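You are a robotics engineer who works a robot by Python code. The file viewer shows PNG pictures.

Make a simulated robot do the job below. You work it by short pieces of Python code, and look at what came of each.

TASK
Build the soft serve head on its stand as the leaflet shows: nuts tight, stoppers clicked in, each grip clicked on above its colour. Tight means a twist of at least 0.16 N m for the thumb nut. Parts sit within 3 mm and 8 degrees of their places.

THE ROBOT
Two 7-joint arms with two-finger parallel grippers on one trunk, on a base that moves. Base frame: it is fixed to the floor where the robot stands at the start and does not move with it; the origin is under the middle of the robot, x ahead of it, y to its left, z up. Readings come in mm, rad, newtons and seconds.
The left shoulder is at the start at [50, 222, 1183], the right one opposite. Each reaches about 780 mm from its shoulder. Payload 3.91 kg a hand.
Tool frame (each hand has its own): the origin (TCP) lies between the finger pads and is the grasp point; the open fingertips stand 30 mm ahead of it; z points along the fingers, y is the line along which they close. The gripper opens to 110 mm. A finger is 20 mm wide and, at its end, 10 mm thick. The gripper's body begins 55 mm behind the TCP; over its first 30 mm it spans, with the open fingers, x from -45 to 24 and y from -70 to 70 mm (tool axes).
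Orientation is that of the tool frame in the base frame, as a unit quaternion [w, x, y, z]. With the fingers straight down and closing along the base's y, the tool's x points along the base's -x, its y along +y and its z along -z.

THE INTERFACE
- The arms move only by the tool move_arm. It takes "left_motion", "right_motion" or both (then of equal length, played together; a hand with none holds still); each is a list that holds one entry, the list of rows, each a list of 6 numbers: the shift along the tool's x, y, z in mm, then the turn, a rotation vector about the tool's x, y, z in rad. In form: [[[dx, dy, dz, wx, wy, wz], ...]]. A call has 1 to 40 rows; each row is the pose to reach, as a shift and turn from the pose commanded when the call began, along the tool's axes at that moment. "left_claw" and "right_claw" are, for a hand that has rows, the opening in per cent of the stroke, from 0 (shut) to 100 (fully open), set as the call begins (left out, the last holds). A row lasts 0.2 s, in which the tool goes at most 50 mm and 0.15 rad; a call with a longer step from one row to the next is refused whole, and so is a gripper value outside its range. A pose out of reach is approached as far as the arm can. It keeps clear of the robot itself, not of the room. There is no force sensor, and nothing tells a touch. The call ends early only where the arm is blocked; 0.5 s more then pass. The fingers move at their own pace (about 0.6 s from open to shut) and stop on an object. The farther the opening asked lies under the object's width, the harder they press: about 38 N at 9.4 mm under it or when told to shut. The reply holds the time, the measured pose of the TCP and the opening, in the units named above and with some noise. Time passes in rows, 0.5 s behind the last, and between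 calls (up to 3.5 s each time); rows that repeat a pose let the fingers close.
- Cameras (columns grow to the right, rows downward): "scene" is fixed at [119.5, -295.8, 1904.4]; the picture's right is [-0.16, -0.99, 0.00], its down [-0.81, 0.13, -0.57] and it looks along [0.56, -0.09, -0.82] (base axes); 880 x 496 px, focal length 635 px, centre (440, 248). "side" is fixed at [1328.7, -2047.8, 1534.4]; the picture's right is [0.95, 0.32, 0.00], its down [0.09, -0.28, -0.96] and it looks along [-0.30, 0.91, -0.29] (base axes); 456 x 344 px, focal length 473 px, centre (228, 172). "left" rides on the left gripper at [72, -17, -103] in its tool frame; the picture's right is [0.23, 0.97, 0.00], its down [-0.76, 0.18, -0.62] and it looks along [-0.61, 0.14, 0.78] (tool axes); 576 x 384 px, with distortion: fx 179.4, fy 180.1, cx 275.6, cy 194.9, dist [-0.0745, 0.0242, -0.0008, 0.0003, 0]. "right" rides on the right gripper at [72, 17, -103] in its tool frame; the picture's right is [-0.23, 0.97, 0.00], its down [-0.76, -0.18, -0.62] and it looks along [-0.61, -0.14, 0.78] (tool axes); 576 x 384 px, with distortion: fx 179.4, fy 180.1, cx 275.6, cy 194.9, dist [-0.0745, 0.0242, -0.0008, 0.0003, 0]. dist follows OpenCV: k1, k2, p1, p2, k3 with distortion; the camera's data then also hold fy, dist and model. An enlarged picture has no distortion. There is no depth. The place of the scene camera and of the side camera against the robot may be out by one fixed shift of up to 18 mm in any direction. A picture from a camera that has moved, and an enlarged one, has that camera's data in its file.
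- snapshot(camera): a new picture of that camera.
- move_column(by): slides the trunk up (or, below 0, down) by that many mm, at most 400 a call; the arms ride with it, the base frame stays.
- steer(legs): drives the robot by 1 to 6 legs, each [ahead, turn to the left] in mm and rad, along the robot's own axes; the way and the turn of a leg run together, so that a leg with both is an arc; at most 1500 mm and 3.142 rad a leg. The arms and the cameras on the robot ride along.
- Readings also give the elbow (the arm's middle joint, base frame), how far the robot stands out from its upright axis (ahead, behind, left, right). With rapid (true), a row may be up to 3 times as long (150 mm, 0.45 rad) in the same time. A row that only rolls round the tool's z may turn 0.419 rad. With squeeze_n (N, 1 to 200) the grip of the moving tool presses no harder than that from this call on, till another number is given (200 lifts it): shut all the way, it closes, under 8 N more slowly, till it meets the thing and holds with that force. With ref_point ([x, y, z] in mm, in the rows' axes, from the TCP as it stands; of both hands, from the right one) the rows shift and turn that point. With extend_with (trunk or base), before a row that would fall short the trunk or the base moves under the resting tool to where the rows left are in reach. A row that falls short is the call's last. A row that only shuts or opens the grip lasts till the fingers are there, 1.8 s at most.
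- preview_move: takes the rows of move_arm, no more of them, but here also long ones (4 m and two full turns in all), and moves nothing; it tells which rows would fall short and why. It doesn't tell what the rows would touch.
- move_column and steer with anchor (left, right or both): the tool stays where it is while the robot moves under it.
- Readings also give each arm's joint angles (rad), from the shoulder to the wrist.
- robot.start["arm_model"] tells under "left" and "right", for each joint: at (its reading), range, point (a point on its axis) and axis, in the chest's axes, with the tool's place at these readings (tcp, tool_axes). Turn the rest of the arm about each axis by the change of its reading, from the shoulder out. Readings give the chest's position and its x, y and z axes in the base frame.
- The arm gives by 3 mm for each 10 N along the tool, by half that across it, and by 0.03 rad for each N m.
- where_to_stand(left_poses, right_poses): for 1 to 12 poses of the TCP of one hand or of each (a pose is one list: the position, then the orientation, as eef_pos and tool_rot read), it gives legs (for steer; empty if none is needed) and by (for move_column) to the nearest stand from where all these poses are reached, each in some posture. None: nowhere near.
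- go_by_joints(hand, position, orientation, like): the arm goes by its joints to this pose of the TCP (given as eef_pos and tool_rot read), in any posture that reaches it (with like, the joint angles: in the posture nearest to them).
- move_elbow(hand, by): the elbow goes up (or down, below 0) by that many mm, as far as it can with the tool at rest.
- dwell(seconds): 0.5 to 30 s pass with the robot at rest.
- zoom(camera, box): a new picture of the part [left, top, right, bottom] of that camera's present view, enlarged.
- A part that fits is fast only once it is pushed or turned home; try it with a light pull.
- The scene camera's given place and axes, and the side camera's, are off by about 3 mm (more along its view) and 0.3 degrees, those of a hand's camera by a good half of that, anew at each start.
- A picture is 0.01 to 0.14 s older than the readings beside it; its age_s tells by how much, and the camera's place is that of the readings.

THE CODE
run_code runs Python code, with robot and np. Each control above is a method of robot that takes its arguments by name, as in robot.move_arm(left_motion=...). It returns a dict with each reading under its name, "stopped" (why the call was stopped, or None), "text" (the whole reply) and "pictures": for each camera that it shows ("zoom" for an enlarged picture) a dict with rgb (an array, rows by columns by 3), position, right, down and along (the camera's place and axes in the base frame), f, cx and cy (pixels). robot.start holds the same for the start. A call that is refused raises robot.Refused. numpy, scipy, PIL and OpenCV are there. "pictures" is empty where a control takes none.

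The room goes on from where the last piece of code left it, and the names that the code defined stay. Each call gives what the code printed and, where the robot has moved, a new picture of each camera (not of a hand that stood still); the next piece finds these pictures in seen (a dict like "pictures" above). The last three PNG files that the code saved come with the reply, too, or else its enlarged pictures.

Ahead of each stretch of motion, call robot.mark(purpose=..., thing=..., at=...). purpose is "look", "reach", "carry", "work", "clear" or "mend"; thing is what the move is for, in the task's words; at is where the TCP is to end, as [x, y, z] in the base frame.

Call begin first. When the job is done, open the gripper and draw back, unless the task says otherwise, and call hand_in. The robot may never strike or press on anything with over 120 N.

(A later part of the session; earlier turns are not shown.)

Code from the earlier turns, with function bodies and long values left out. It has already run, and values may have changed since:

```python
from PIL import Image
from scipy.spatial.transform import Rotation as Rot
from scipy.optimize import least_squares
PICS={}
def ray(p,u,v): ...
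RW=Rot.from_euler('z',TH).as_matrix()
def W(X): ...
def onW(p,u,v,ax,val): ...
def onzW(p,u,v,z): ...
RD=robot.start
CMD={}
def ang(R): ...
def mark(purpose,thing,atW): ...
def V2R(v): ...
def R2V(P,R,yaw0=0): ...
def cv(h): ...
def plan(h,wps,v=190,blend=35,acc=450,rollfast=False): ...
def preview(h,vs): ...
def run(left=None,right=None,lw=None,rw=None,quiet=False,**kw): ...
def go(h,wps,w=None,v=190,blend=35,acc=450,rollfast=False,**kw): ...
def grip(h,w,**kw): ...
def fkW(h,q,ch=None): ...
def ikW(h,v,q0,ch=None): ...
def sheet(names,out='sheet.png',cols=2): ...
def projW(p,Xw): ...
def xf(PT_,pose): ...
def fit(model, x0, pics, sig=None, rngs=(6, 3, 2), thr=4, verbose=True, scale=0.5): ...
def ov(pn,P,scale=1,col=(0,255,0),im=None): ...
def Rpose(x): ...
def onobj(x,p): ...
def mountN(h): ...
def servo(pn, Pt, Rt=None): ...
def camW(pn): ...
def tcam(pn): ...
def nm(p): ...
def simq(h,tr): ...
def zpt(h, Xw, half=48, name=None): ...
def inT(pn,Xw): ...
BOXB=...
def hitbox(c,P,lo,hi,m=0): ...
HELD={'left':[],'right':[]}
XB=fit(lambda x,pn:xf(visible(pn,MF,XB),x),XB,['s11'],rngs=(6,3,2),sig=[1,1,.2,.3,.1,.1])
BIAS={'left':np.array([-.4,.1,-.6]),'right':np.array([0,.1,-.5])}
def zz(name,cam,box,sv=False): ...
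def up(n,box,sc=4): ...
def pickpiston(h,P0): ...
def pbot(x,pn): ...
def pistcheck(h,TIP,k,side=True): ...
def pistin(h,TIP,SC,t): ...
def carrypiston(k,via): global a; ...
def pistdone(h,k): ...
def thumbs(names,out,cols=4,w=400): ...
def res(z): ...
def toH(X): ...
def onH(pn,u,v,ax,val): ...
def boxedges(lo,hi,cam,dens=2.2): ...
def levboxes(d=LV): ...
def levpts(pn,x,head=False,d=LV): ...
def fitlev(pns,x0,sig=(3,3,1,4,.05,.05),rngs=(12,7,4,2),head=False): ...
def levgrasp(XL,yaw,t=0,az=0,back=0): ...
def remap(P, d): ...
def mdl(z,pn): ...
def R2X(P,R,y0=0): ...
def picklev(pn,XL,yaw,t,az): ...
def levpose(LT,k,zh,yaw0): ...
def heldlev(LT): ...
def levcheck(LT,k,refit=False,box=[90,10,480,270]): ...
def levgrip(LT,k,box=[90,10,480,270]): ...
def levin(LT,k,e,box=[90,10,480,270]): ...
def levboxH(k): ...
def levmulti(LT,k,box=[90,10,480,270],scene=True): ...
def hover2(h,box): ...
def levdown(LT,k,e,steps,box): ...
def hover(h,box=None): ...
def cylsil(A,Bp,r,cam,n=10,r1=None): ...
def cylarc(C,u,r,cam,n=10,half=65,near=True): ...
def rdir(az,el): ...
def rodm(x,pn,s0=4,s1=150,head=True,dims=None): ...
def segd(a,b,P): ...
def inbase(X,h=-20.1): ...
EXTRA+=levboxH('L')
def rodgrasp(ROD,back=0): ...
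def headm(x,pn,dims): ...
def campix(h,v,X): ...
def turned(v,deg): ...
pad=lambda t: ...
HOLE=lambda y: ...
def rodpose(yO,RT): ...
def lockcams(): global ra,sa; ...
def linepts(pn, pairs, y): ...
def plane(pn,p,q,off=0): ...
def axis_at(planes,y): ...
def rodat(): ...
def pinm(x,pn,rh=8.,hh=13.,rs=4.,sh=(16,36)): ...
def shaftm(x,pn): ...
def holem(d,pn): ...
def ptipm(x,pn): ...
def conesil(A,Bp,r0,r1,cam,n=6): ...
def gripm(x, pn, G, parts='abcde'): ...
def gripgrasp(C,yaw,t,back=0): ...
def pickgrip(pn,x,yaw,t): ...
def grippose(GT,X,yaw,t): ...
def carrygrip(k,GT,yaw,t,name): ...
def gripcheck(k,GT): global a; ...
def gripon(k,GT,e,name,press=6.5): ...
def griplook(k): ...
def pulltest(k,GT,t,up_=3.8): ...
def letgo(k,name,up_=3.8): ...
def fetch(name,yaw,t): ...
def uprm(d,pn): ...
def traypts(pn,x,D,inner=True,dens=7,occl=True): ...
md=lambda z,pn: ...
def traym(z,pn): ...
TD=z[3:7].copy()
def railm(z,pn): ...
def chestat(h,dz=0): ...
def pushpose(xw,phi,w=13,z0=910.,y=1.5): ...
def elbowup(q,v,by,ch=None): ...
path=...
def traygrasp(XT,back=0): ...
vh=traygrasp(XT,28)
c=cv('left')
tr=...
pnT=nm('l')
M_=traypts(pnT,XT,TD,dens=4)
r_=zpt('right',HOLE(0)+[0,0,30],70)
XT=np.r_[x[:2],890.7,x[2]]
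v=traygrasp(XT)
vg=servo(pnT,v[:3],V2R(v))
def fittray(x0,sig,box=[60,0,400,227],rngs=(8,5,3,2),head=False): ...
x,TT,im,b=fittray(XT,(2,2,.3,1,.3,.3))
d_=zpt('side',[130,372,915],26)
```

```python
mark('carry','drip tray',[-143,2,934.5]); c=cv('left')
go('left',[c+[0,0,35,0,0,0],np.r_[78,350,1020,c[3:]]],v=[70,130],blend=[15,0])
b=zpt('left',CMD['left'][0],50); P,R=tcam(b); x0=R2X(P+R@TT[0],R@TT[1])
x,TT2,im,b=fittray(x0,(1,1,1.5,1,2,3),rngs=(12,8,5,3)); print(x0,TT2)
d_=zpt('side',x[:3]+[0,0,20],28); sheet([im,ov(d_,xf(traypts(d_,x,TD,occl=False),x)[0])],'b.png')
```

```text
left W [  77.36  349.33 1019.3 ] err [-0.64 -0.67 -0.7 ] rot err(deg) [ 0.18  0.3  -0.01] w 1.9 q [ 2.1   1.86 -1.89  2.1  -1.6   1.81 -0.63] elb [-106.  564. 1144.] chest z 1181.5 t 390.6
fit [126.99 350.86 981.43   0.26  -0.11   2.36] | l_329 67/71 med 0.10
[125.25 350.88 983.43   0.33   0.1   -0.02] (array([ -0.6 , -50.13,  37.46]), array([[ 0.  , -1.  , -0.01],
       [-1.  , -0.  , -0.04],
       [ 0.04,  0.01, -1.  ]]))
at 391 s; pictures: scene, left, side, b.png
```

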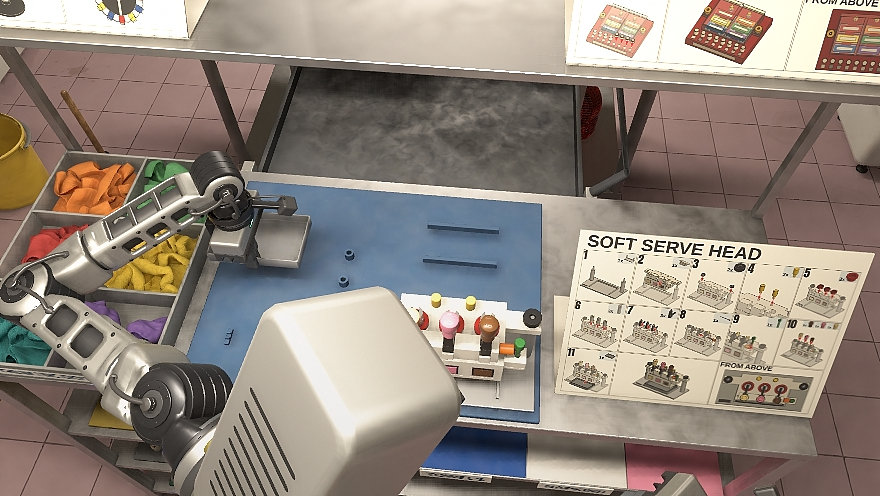

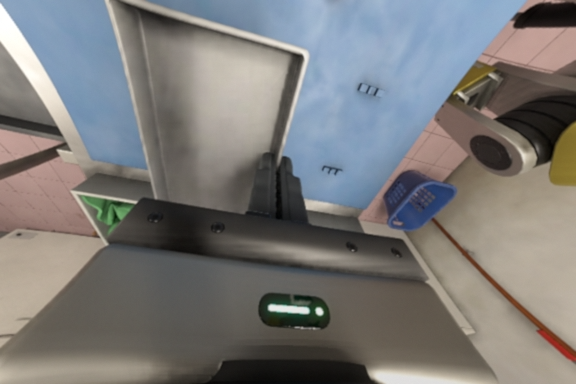

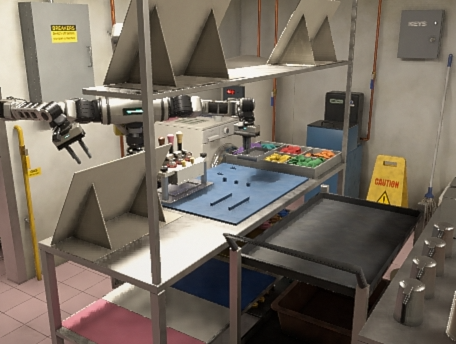

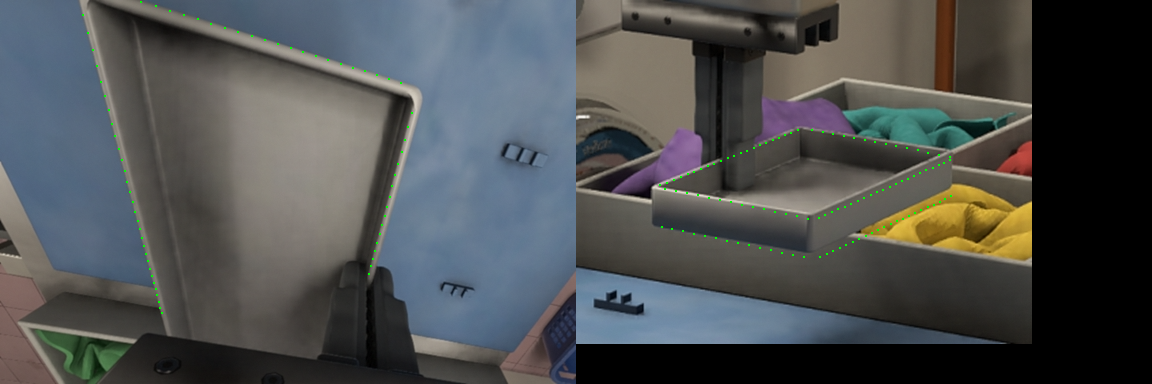

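```python
def traypose(xc,zb,yc=None,TT_=None):
    T_=TT_ or TT; R=Rot.from_euler('z',.22,degrees=True).as_matrix()@T_[1].T
    return R2V(np.r_[xc,(YC if yc is None else yc)+np.tan(np.radians(.22))*xc,zb]-R@T_[0],R,90)
YC=1.7; v=traypose(-149,903.5); v[:3]-=[-.5,-.3,.5]; print(v)
tr=plan('left',[np.r_[25,250,1178,v[3:]],np.r_[v[0],v[1]+5,1182,v[3:]],np.r_[v[:2],1000,v[3:]],v],blend=[45,24,20,0],v=[190,200,170,90],acc=380)
preview('left',tr)
print(min(t[2]-35.5 for t in tr if t[0]+98>-84 and t[0]<-40 and t[1]-80<75))
run(left=tr); HELD['left']=[([-81,-99,14],[80,2,36])]
b=nm('l'); zz(b,'left',[40,0,400,240]); r_=zpt('right',[-95,-60,905],40); sa=zpt('scene',[-110,-50,905],55); d_=zpt('side',[-100,30,1080],50)
sheet([b,r_,sa,d_],'b.png')
```

```text
[-196.75    0.45  938.65   90.25   -0.22    0.22]
preview left every row is in reach
1144.1485410158625
left W [-195.34    0.26  939.5 ] err [ 1.4  -0.19  0.85] rot err(deg) [ 0.06  0.15 -0.11] w 1.9 q [ 2.2  -0.02 -2.28  2.17 -1.27  0.68  0.9 ] elb [ -59.  131. 1346.] chest z 1183.1 t 397.2
at 397 s; pictures: scene, left, side, b.png
```

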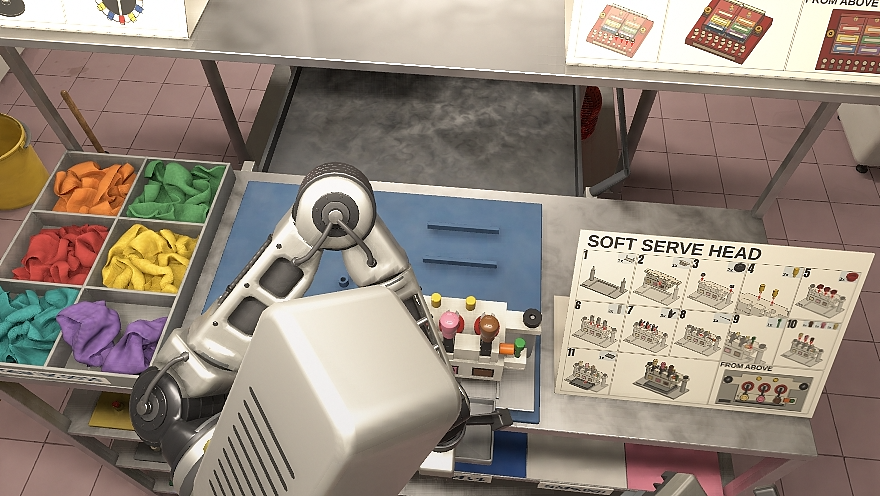

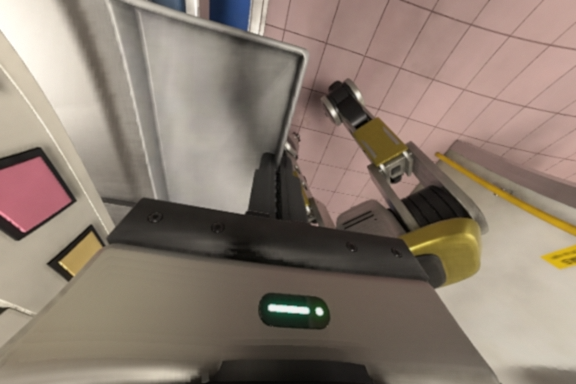

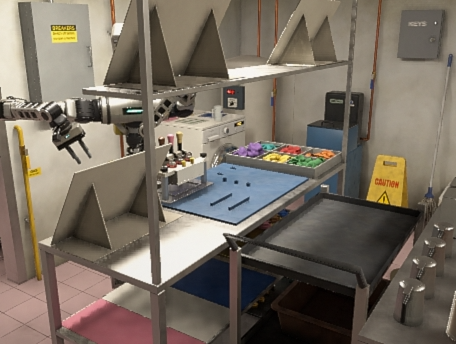

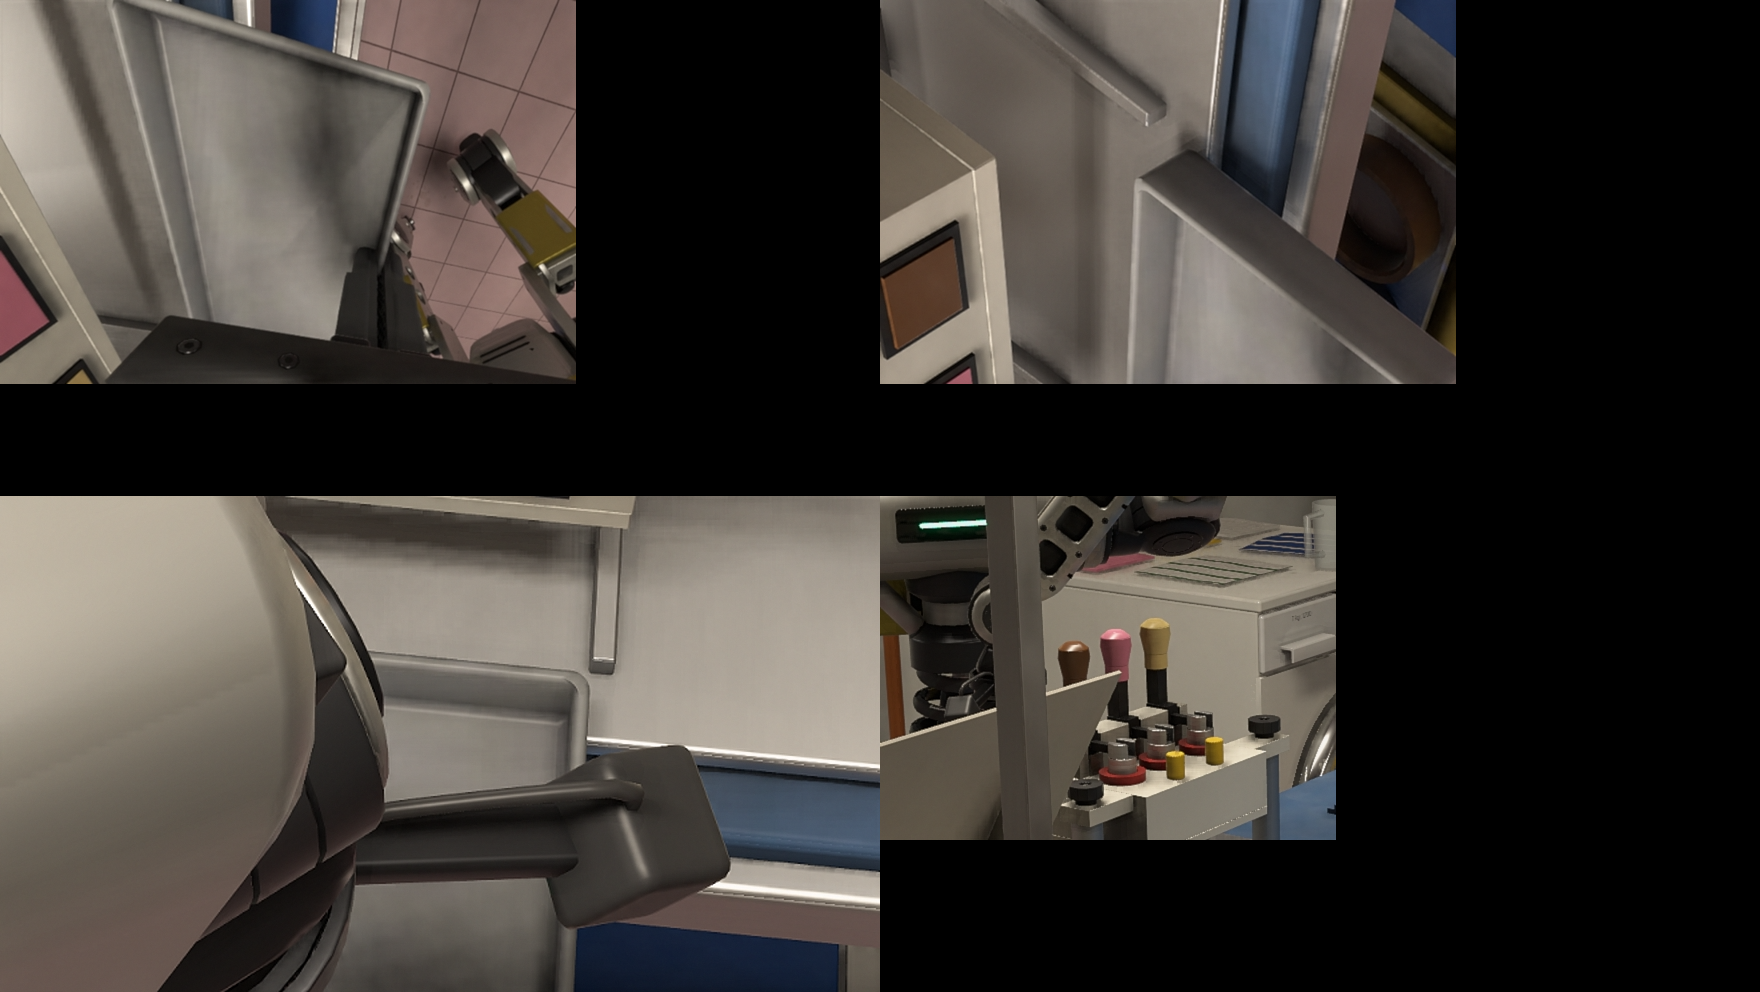

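```python
sa=zpt('scene',[-100,-78,912],20); r_=zpt('right',[-98,-78,908],20); s3=zpt('scene',[-175,-78,925],25)
Image.fromarray(PICS[sa]['rgb']).save('a.png'); Image.fromarray(up(r_,[0,0,576,384],2)).save('b.png'); Image.fromarray(PICS[s3]['rgb']).save('c.png')
P,R=tcam(b); xg=R2X(P+R@TT[0],R@TT[1]); print(xg)
```

```text
[-148.24    1.56  901.81    0.16   -0.11    0.1 ]
at 397 s; pictures: a.png, b.png, c.png
```

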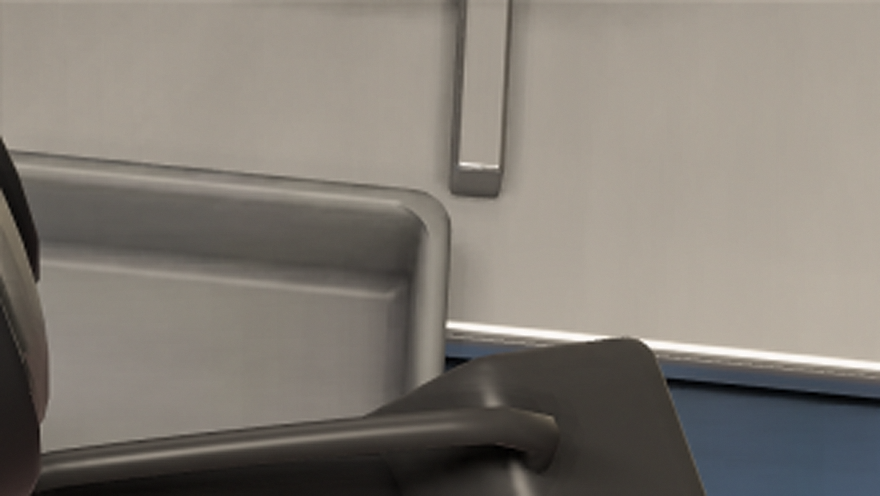

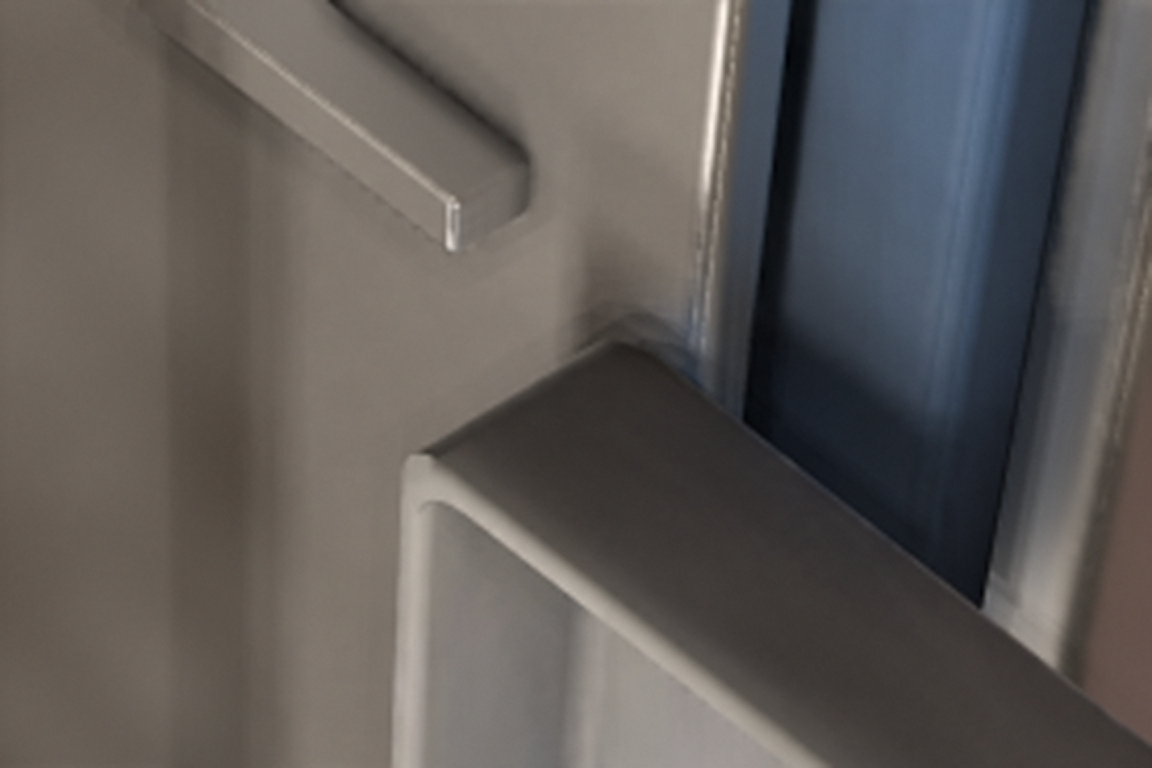

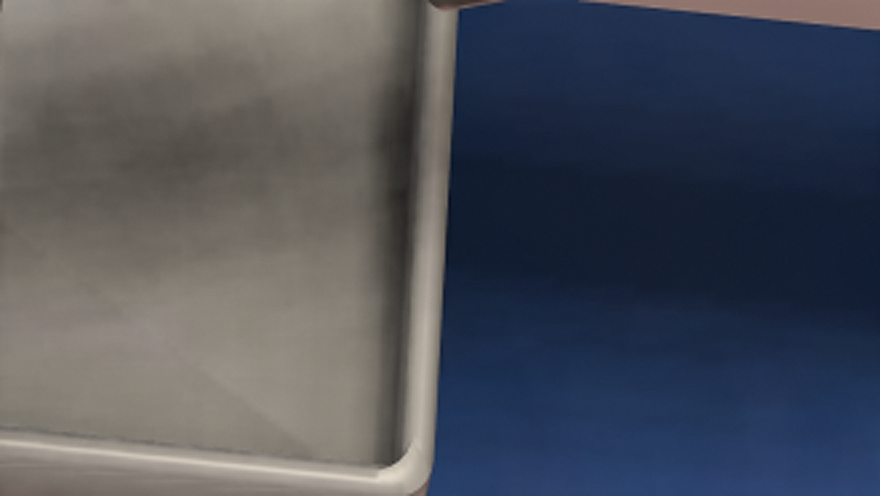

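```python
ri=onzW(sa,450,190,899); ro=onzW(sa,503,166,906); print('rail',ri,onzW(sa,457,10,899),ro)
for zt in(922,924):
    print([onzW(sa,*p,zt) for p in((451,235),(444,365))],[onzW(s3,*p,zt) for p in((457,20),(433,440))],'back',[onzW(sa,*p,zt) for p in((15,150),(410,188))])
Xs=np.array([[ro[0],ro[1],906],[ro[0],ro[1],899],[ro[0],ro[1]+5,906]]); uv=np.array([[452,198],[530,160],[452,252]])/2
s=least_squares(lambda d:np.r_[(projW(r_,Xs+d)-uv).ravel(),d*.5],np.zeros(3)); d=s.x; print(d,s.fun.round(1))
yr=onzW(sa,451,235,923)[1]
print('bottom edge',[onW(r_,u/2,v_/2,1,yr+d[1])-d for u,v_ in((680,368),(1150,745))],'rim',[onW(r_,u/2,v_/2,1,yr+d[1])-d for u,v_ in((440,462),(828,765))])
qs=simq('left',plan('left',[np.r_[-143,.5,934.5,90.25,0,0]])); p=fkW('left',qs[-1])[2]; print(qs[-1],np.round(p[3]),[round(min(segd(p[3],p[5],onobj(XB,[-68,y,zz_])) for zz_ in(102,110))) for y in(55,0)])
```

```text
rail [-88.29 -79.8  899.  ] [-68.71 -79.46 899.  ] [-87.93 -84.69 906.  ]
[array([-102.07,  -78.99,  922.  ]), array([-115.59,  -79.03,  922.  ])] [array([-151.11,  -79.14,  922.  ]), array([-191.81,  -79.15,  922.  ])] back [array([-97.76, -34.84, 922.  ]), array([-97.59, -74.62, 922.  ])]
[array([-102.85,  -78.88,  924.  ]), array([-116.34,  -78.93,  924.  ])] [array([-151.79,  -79.04,  924.  ]), array([-192.41,  -79.05,  924.  ])] back [array([-98.55, -34.82, 924.  ]), array([-98.38, -74.52, 924.  ])]
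[ 1.8  -0.46  2.01] [ 2.   0.2 -2.6 -0.6  0.6  0.3  0.9 -0.2  1. ]
bottom edge [array([-103.26,  -78.93,  900.7 ]), array([-145.68,  -78.93,  901.42])] rim [array([-99.85, -78.93, 921.41]), array([-133.03,  -78.93,  921.62])]
[ 2.17  0.11 -2.37  2.12 -1.27  0.71  0.72] [ -31.  157. 1339.] [76, 72]
at 397 s; pictures: none, as the robot has not moved
```

```python
c=cv('left'); ex=np.r_[np.cos(np.radians(.25)),np.sin(np.radians(.25)),0,0,0,0]; v1=c+[0,.2,-.6,0,0,0]
go('left',[v1+ex*5,v1+ex*48],v=32,blend=2)
sa=zpt('scene',[-95,-60,930],45); r_=zpt('right',[-90,-30,985],45); r2=zpt('right',[-100,-70,915],35); d_=zpt('side',[-100,30,1080],50)
sheet([sa,r_,r2,d_],'b.png')
b=nm('l'); zz(b,'left',[0,60,300,260]); P,R=tcam(b); print(P,R2X(P+R@TT[0],R@TT[1]))
```

```text
left W [-149.36    0.85  936.8 ] err [-0.62 -0.01 -1.25] rot err(deg) [-0.1   0.13 -0.04] w 1.9 q [ 2.17  0.11 -2.35  2.13 -1.26  0.72  0.73] elb [ -33.  156. 1340.] chest z 1183.1 t 399.2
[-148.59    0.33  937.07] [-100.41    1.17  901.33    0.18   -0.17    0.1 ]
at 399 s; pictures: scene, left, side, b.png
```

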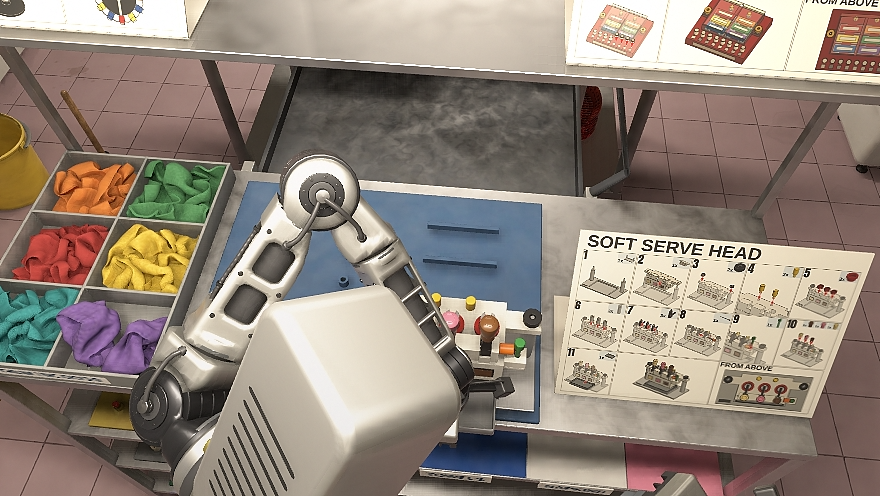

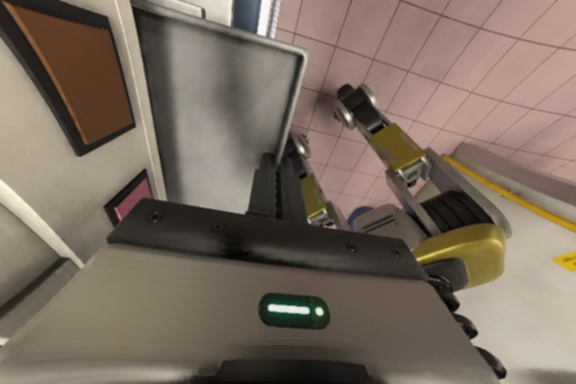

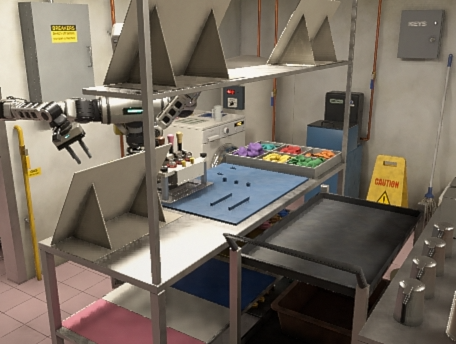

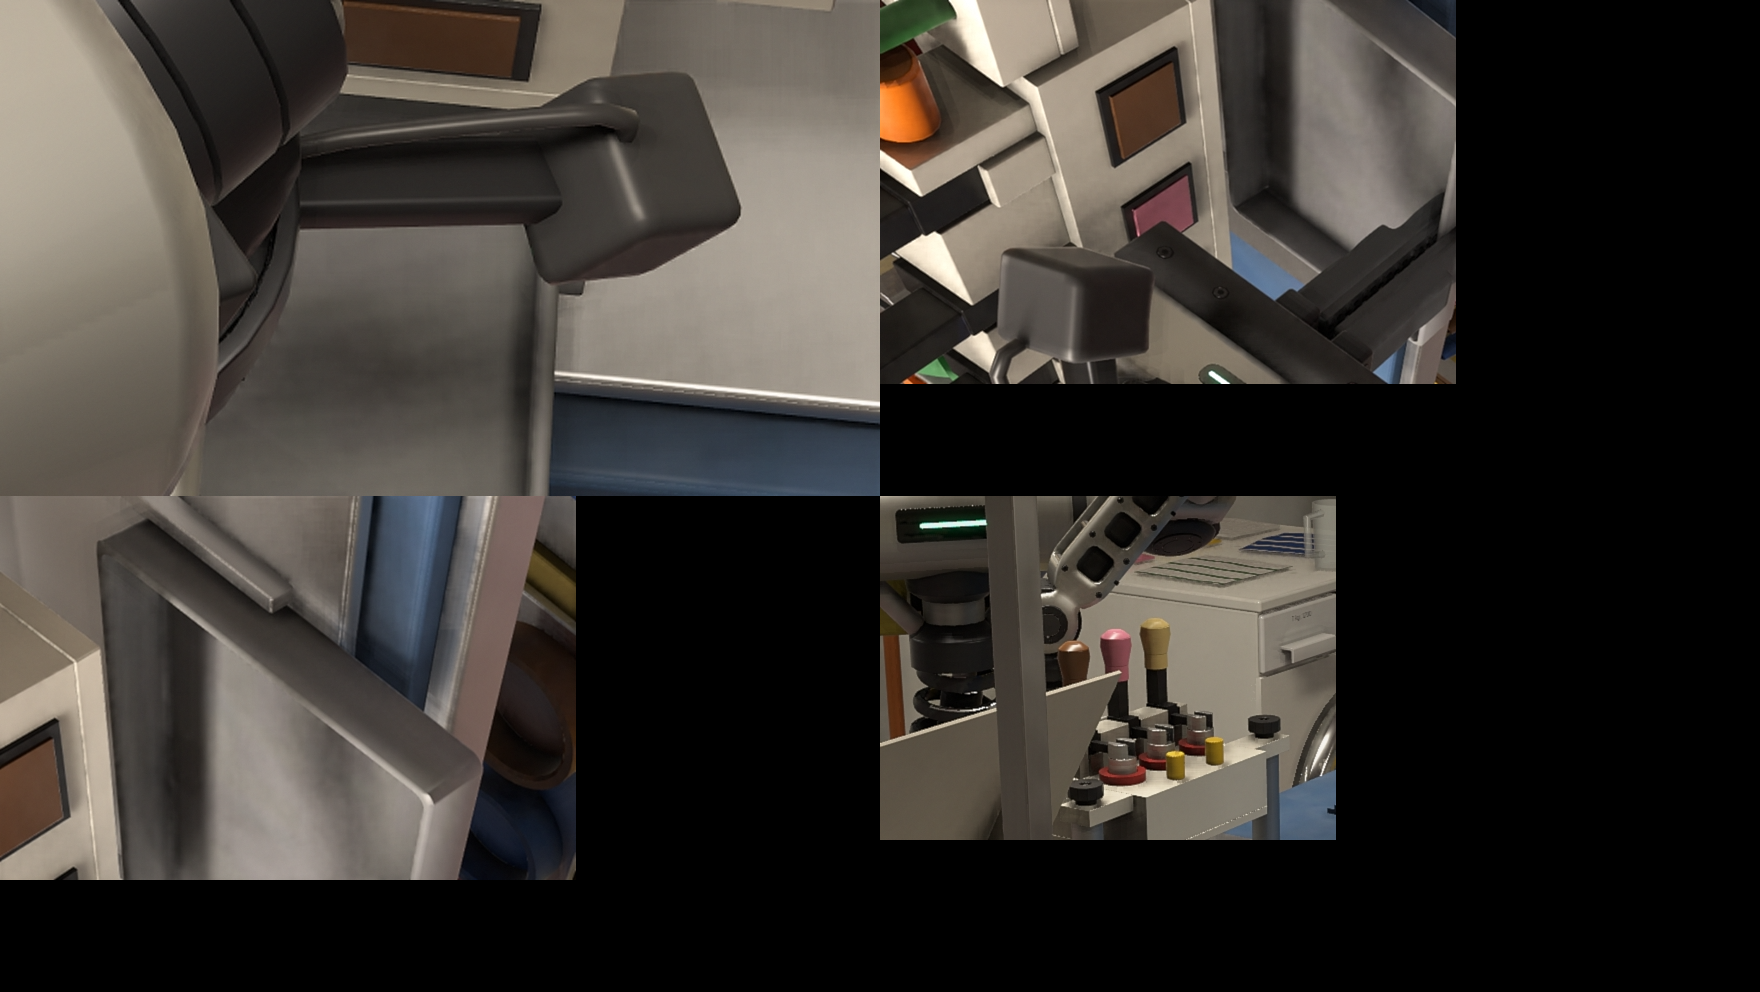

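```python
A_,c_=mountN('left'); b2=nm('l'); zz(b2,'left',[90,165,200,238]); Image.fromarray(PICS[b2]['rgb']).save('a.png')
c,d=ray(seen['left'],145,198); c=inT(b2,W(c)); d=d@RW@tcam(b2)[1]; print('housing corner',c+d*(-55-c[2])/d[2])
def pushtr(pts,off):
    out=[]
    for xw,phi,z0 in pts:
        v=pushpose(xw,phi,13,z0,y=0); v[:3]+=off; out.append(v)
    return out
c=cv('left'); off=np.array([0,c[1],.6])
tr=plan('left',pushtr([(-146,9,909),(-128,20,909.5),(-110,30,910),(-88,42,910.3)],off),v=45,blend=8)
preview('left',tr); qs=simq('left',tr)
for v,q in list(zip(tr,qs))[::4]+[(tr[-1],qs[-1])]:
    p=fkW('left',q)[2]; print(v,q,np.round(p[3]),[round(min(segd(p[3],p[5],onobj(XB,[-68,y,zz_])) for zz_ in(102,110))) for y in(55,0)])
```

```text
housing corner [ 22.65 -53.76 -55.  ]
preview left every row is in reach
[-148.17    0.86  938.34   90.24    0.97    0.2 ] [ 2.19  0.09 -2.35  2.13 -1.28  0.72  0.76] [ -36.  154. 1343.] [84, 80]
[-145.08    0.84  939.85   90.21    7.35    0.07] [ 2.24 -0.   -2.36  2.16 -1.34  0.72  0.89] [ -60.  139. 1357.] [101, 98]
[-139.07    0.83  940.36   90.2    13.72    0.05] [ 2.29 -0.09 -2.38  2.17 -1.4   0.74  1.  ] [ -83.  124. 1366.] [115, 111]
[-131.98    0.82  940.48   90.2    20.1     0.07] [ 2.32 -0.17 -2.39  2.17 -1.45  0.77  1.1 ] [-106.  111. 1370.] [127, 123]
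[-123.88    0.81  940.07   90.2    26.47    0.09] [ 2.34 -0.26 -2.4   2.17 -1.5   0.82  1.19] [-128.   97. 1370.] [137, 133]
[-115.55    0.8   939.29   90.2    32.84    0.11] [ 2.35 -0.34 -2.42  2.16 -1.53  0.86  1.28] [-149.   84. 1366.] [146, 142]
[-106.98    0.79  938.07   90.2    39.22    0.14] [ 2.31 -0.38 -2.42  2.14 -1.59  0.98  1.35] [-152.   73. 1355.] [149, 146]
[-103.24    0.79  937.54   90.2    42.      0.15] [ 2.27 -0.38 -2.42  2.14 -1.62  1.05  1.38] [-147.   69. 1347.] [148, 145]
at 399 s; pictures: scene, side, a.png
```

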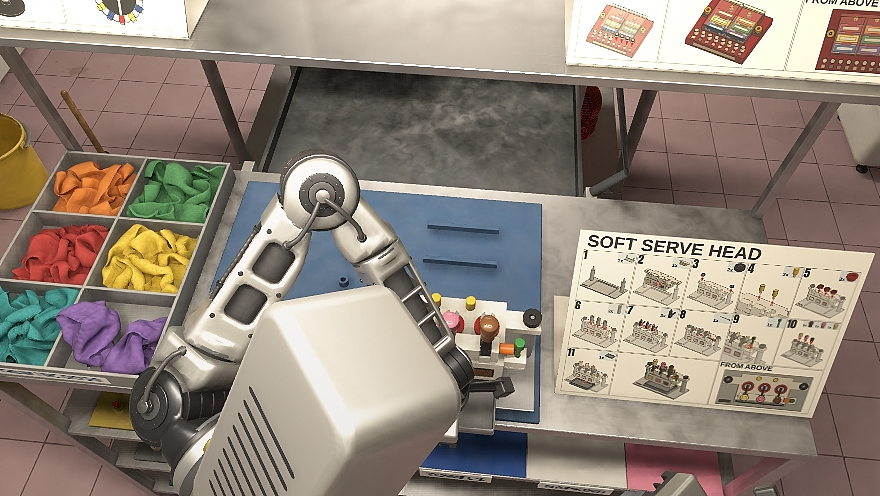

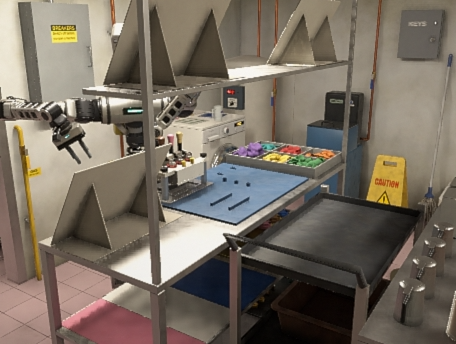

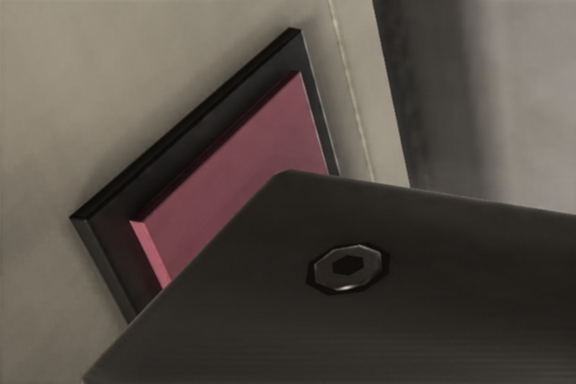

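```python
go('left',[v1+ex*53.5+[0,0,-.6,0,0,0],v1+ex*53.5+[0,0,-2.8,0,0,0]],v=18,blend=1)
r2=zpt('right',[-100,-70,915],35); r_=zpt('right',[-85,0,985],25); b=nm('l'); zz(b,'left',[60,0,400,227]); P,R=tcam(b); print(P,R2X(P+R@TT[0],R@TT[1]))
sheet([r2,r_,b],'b.png')
```

```text
left W [-143.5   -0.6  937.4] err [-0.25 -1.48  2.15] rot err(deg) [-0.01  0.06 -0.2 ] w 1.9 q [ 2.17  0.12 -2.35  2.12 -1.26  0.72  0.71] elb [ -28.  158. 1337.] chest z 1183.1 t 400.0
[-144.8    -0.67  936.26] [-96.53   0.29 900.63   0.18   0.02  -0.03]
at 400 s; pictures: scene, left, side, b.png
```

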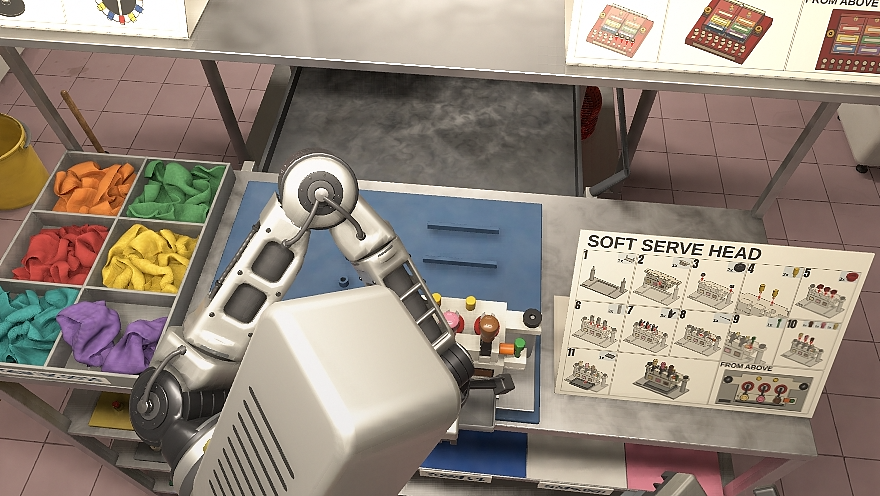

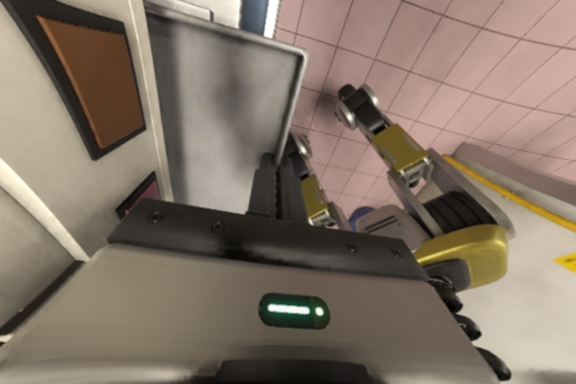

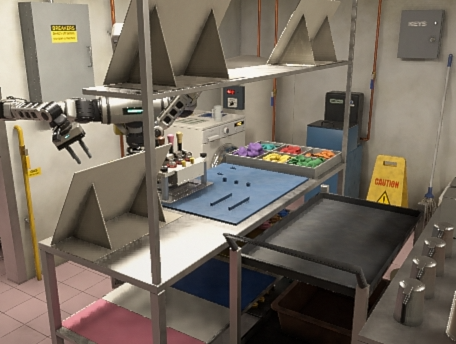

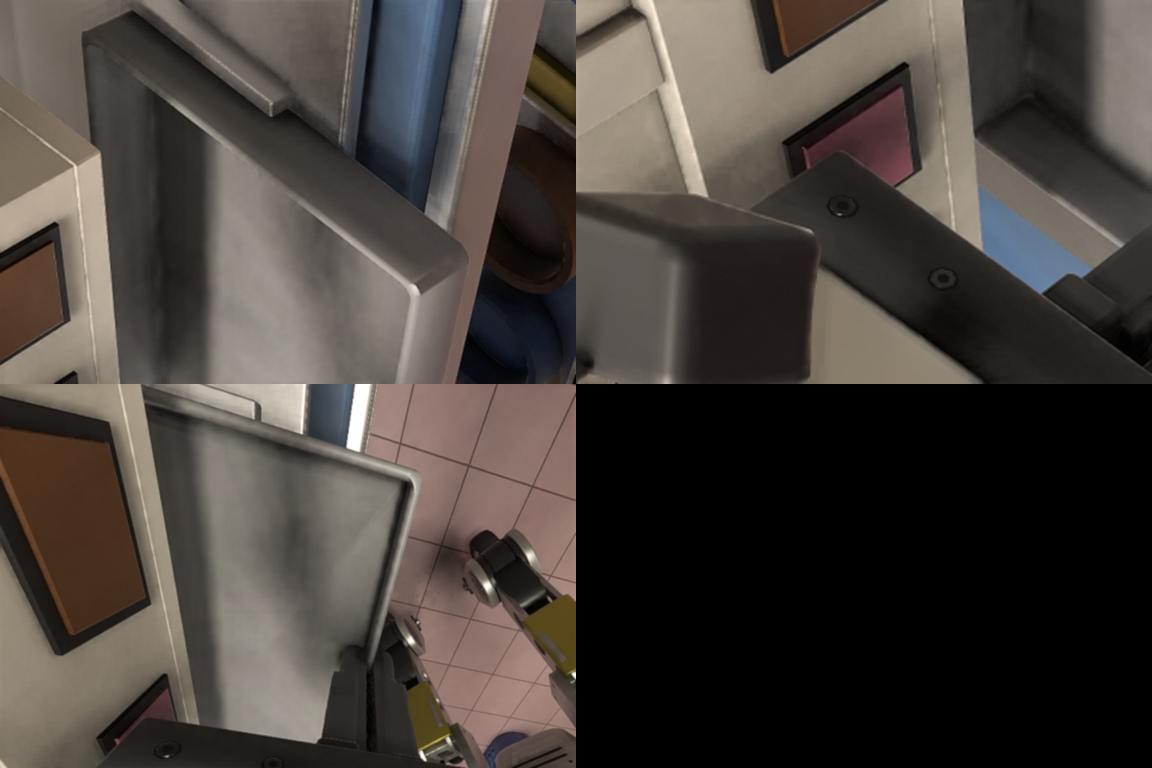

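```python
mark('work','drip tray',[-103,1,937.5]); c=cv('left'); off=np.array([0,c[1]+.5,.8])
run(left=[c+[0,0,.8,0,0,0]]*2,lw=13,quiet=True); HELD['left']=[]
tr=plan('left',pushtr([(-146,9,908.5),(-128,20,909.5),(-110,30,910),(-95,38.5,910.2)],off),v=60,blend=8)
run(left=tr)
sa=zpt('scene',[-90,-60,915],35); r2=zpt('right',[-60,-60,915],50); r_=zpt('right',[-90,0,940],30); b=nm('l'); zz(b,'left',[60,0,400,227])
sheet([sa,r2,r_,b],'b.png')
```

```text
left W [-107.17    0.13  939.4 ] err [ 1.42 -1.19  0.88] rot err(deg) [-0.08  0.04  0.07] w 13.1 q [ 2.06 -0.13 -2.28  2.15 -1.76  1.32  1.3 ] elb [ -70.   94. 1309.] chest z 1183.7 t 405.0
at 405 s; pictures: scene, left, side, b.png
```

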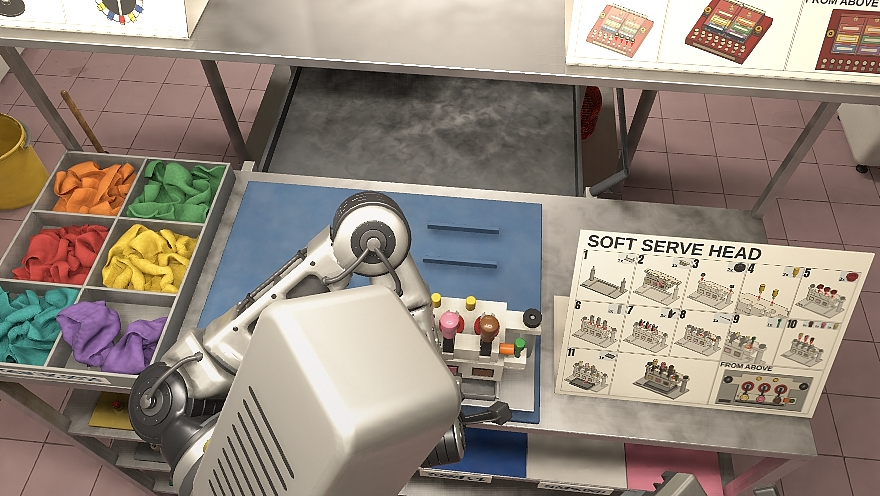

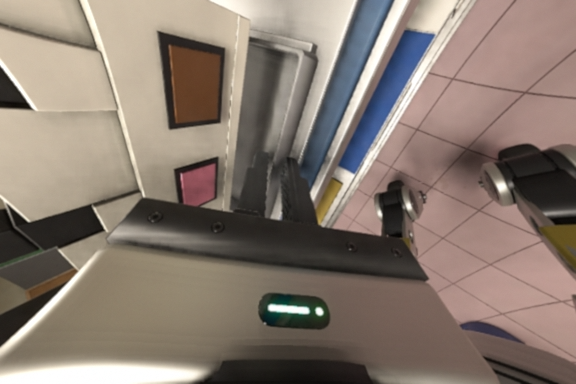

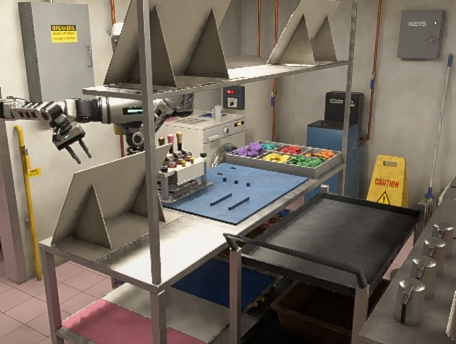

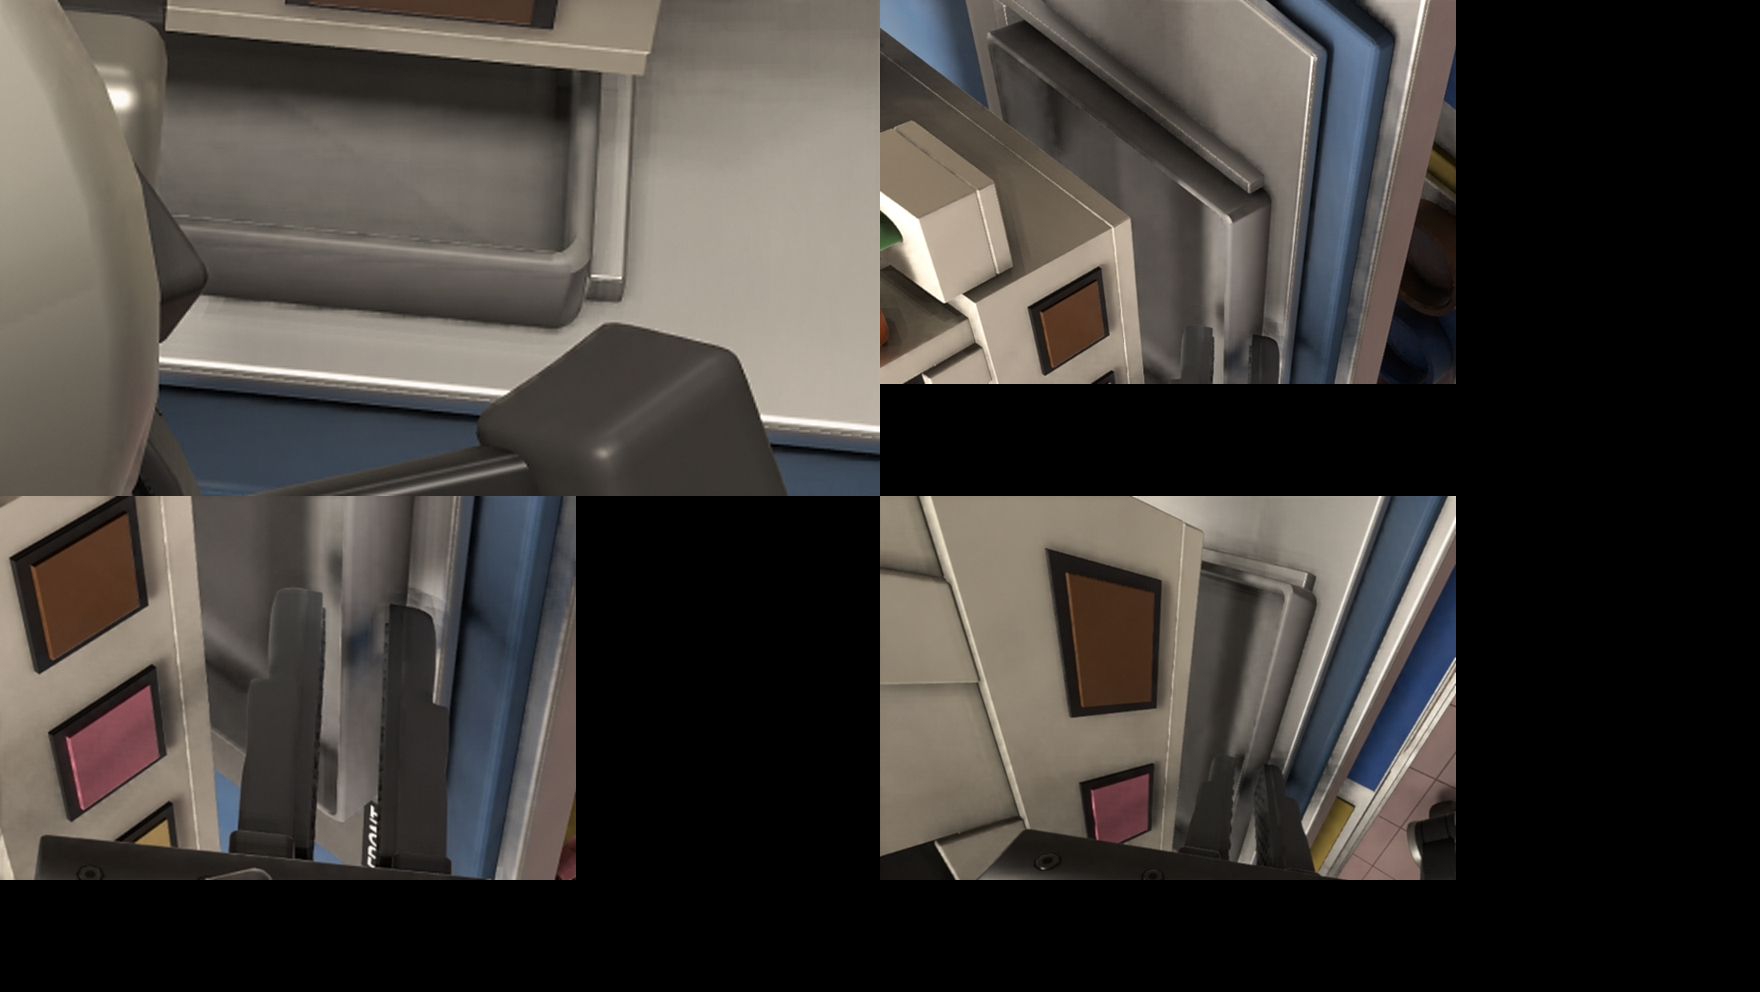

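```python
f1,f2,re=onzW(sa,545,326,899.3),onzW(sa,215,297,899.3),onzW(sa,605,301,899); print(f1,f2,re)
left_=(11.74-99.7)-(f2[0]+.25-.002*0); print('left',left_)
assert 3<left_<10
xw=-95+left_+1.3
run(left=plan('left',pushtr([(xw,42,910.3)],off),v=25))
sa=zpt('scene',[-90,-60,915],35); r2=zpt('right',[5,-75,908],20); r_=zpt('right',[-90,0,940],30); d_=zpt('side',[10,0,910],28)
sheet([sa,r2,r_,d_],'b.png')
```

```text
[-93.09 -74.86 899.3 ] [-93.66 -31.11 899.3 ] [-88.69 -82.59 899.  ]
left 5.454320362484253
left W [-104.24   -0.02  938.8 ] err [-0.75 -1.33  1.06] rot err(deg) [-0.1  -0.1  -0.02] w 13.3 q [ 2.01 -0.13 -2.27  2.14 -1.8   1.42  1.32] elb [ -63.   89. 1296.] chest z 1182.4 t 406.4
at 406 s; pictures: scene, left, side, b.png
```

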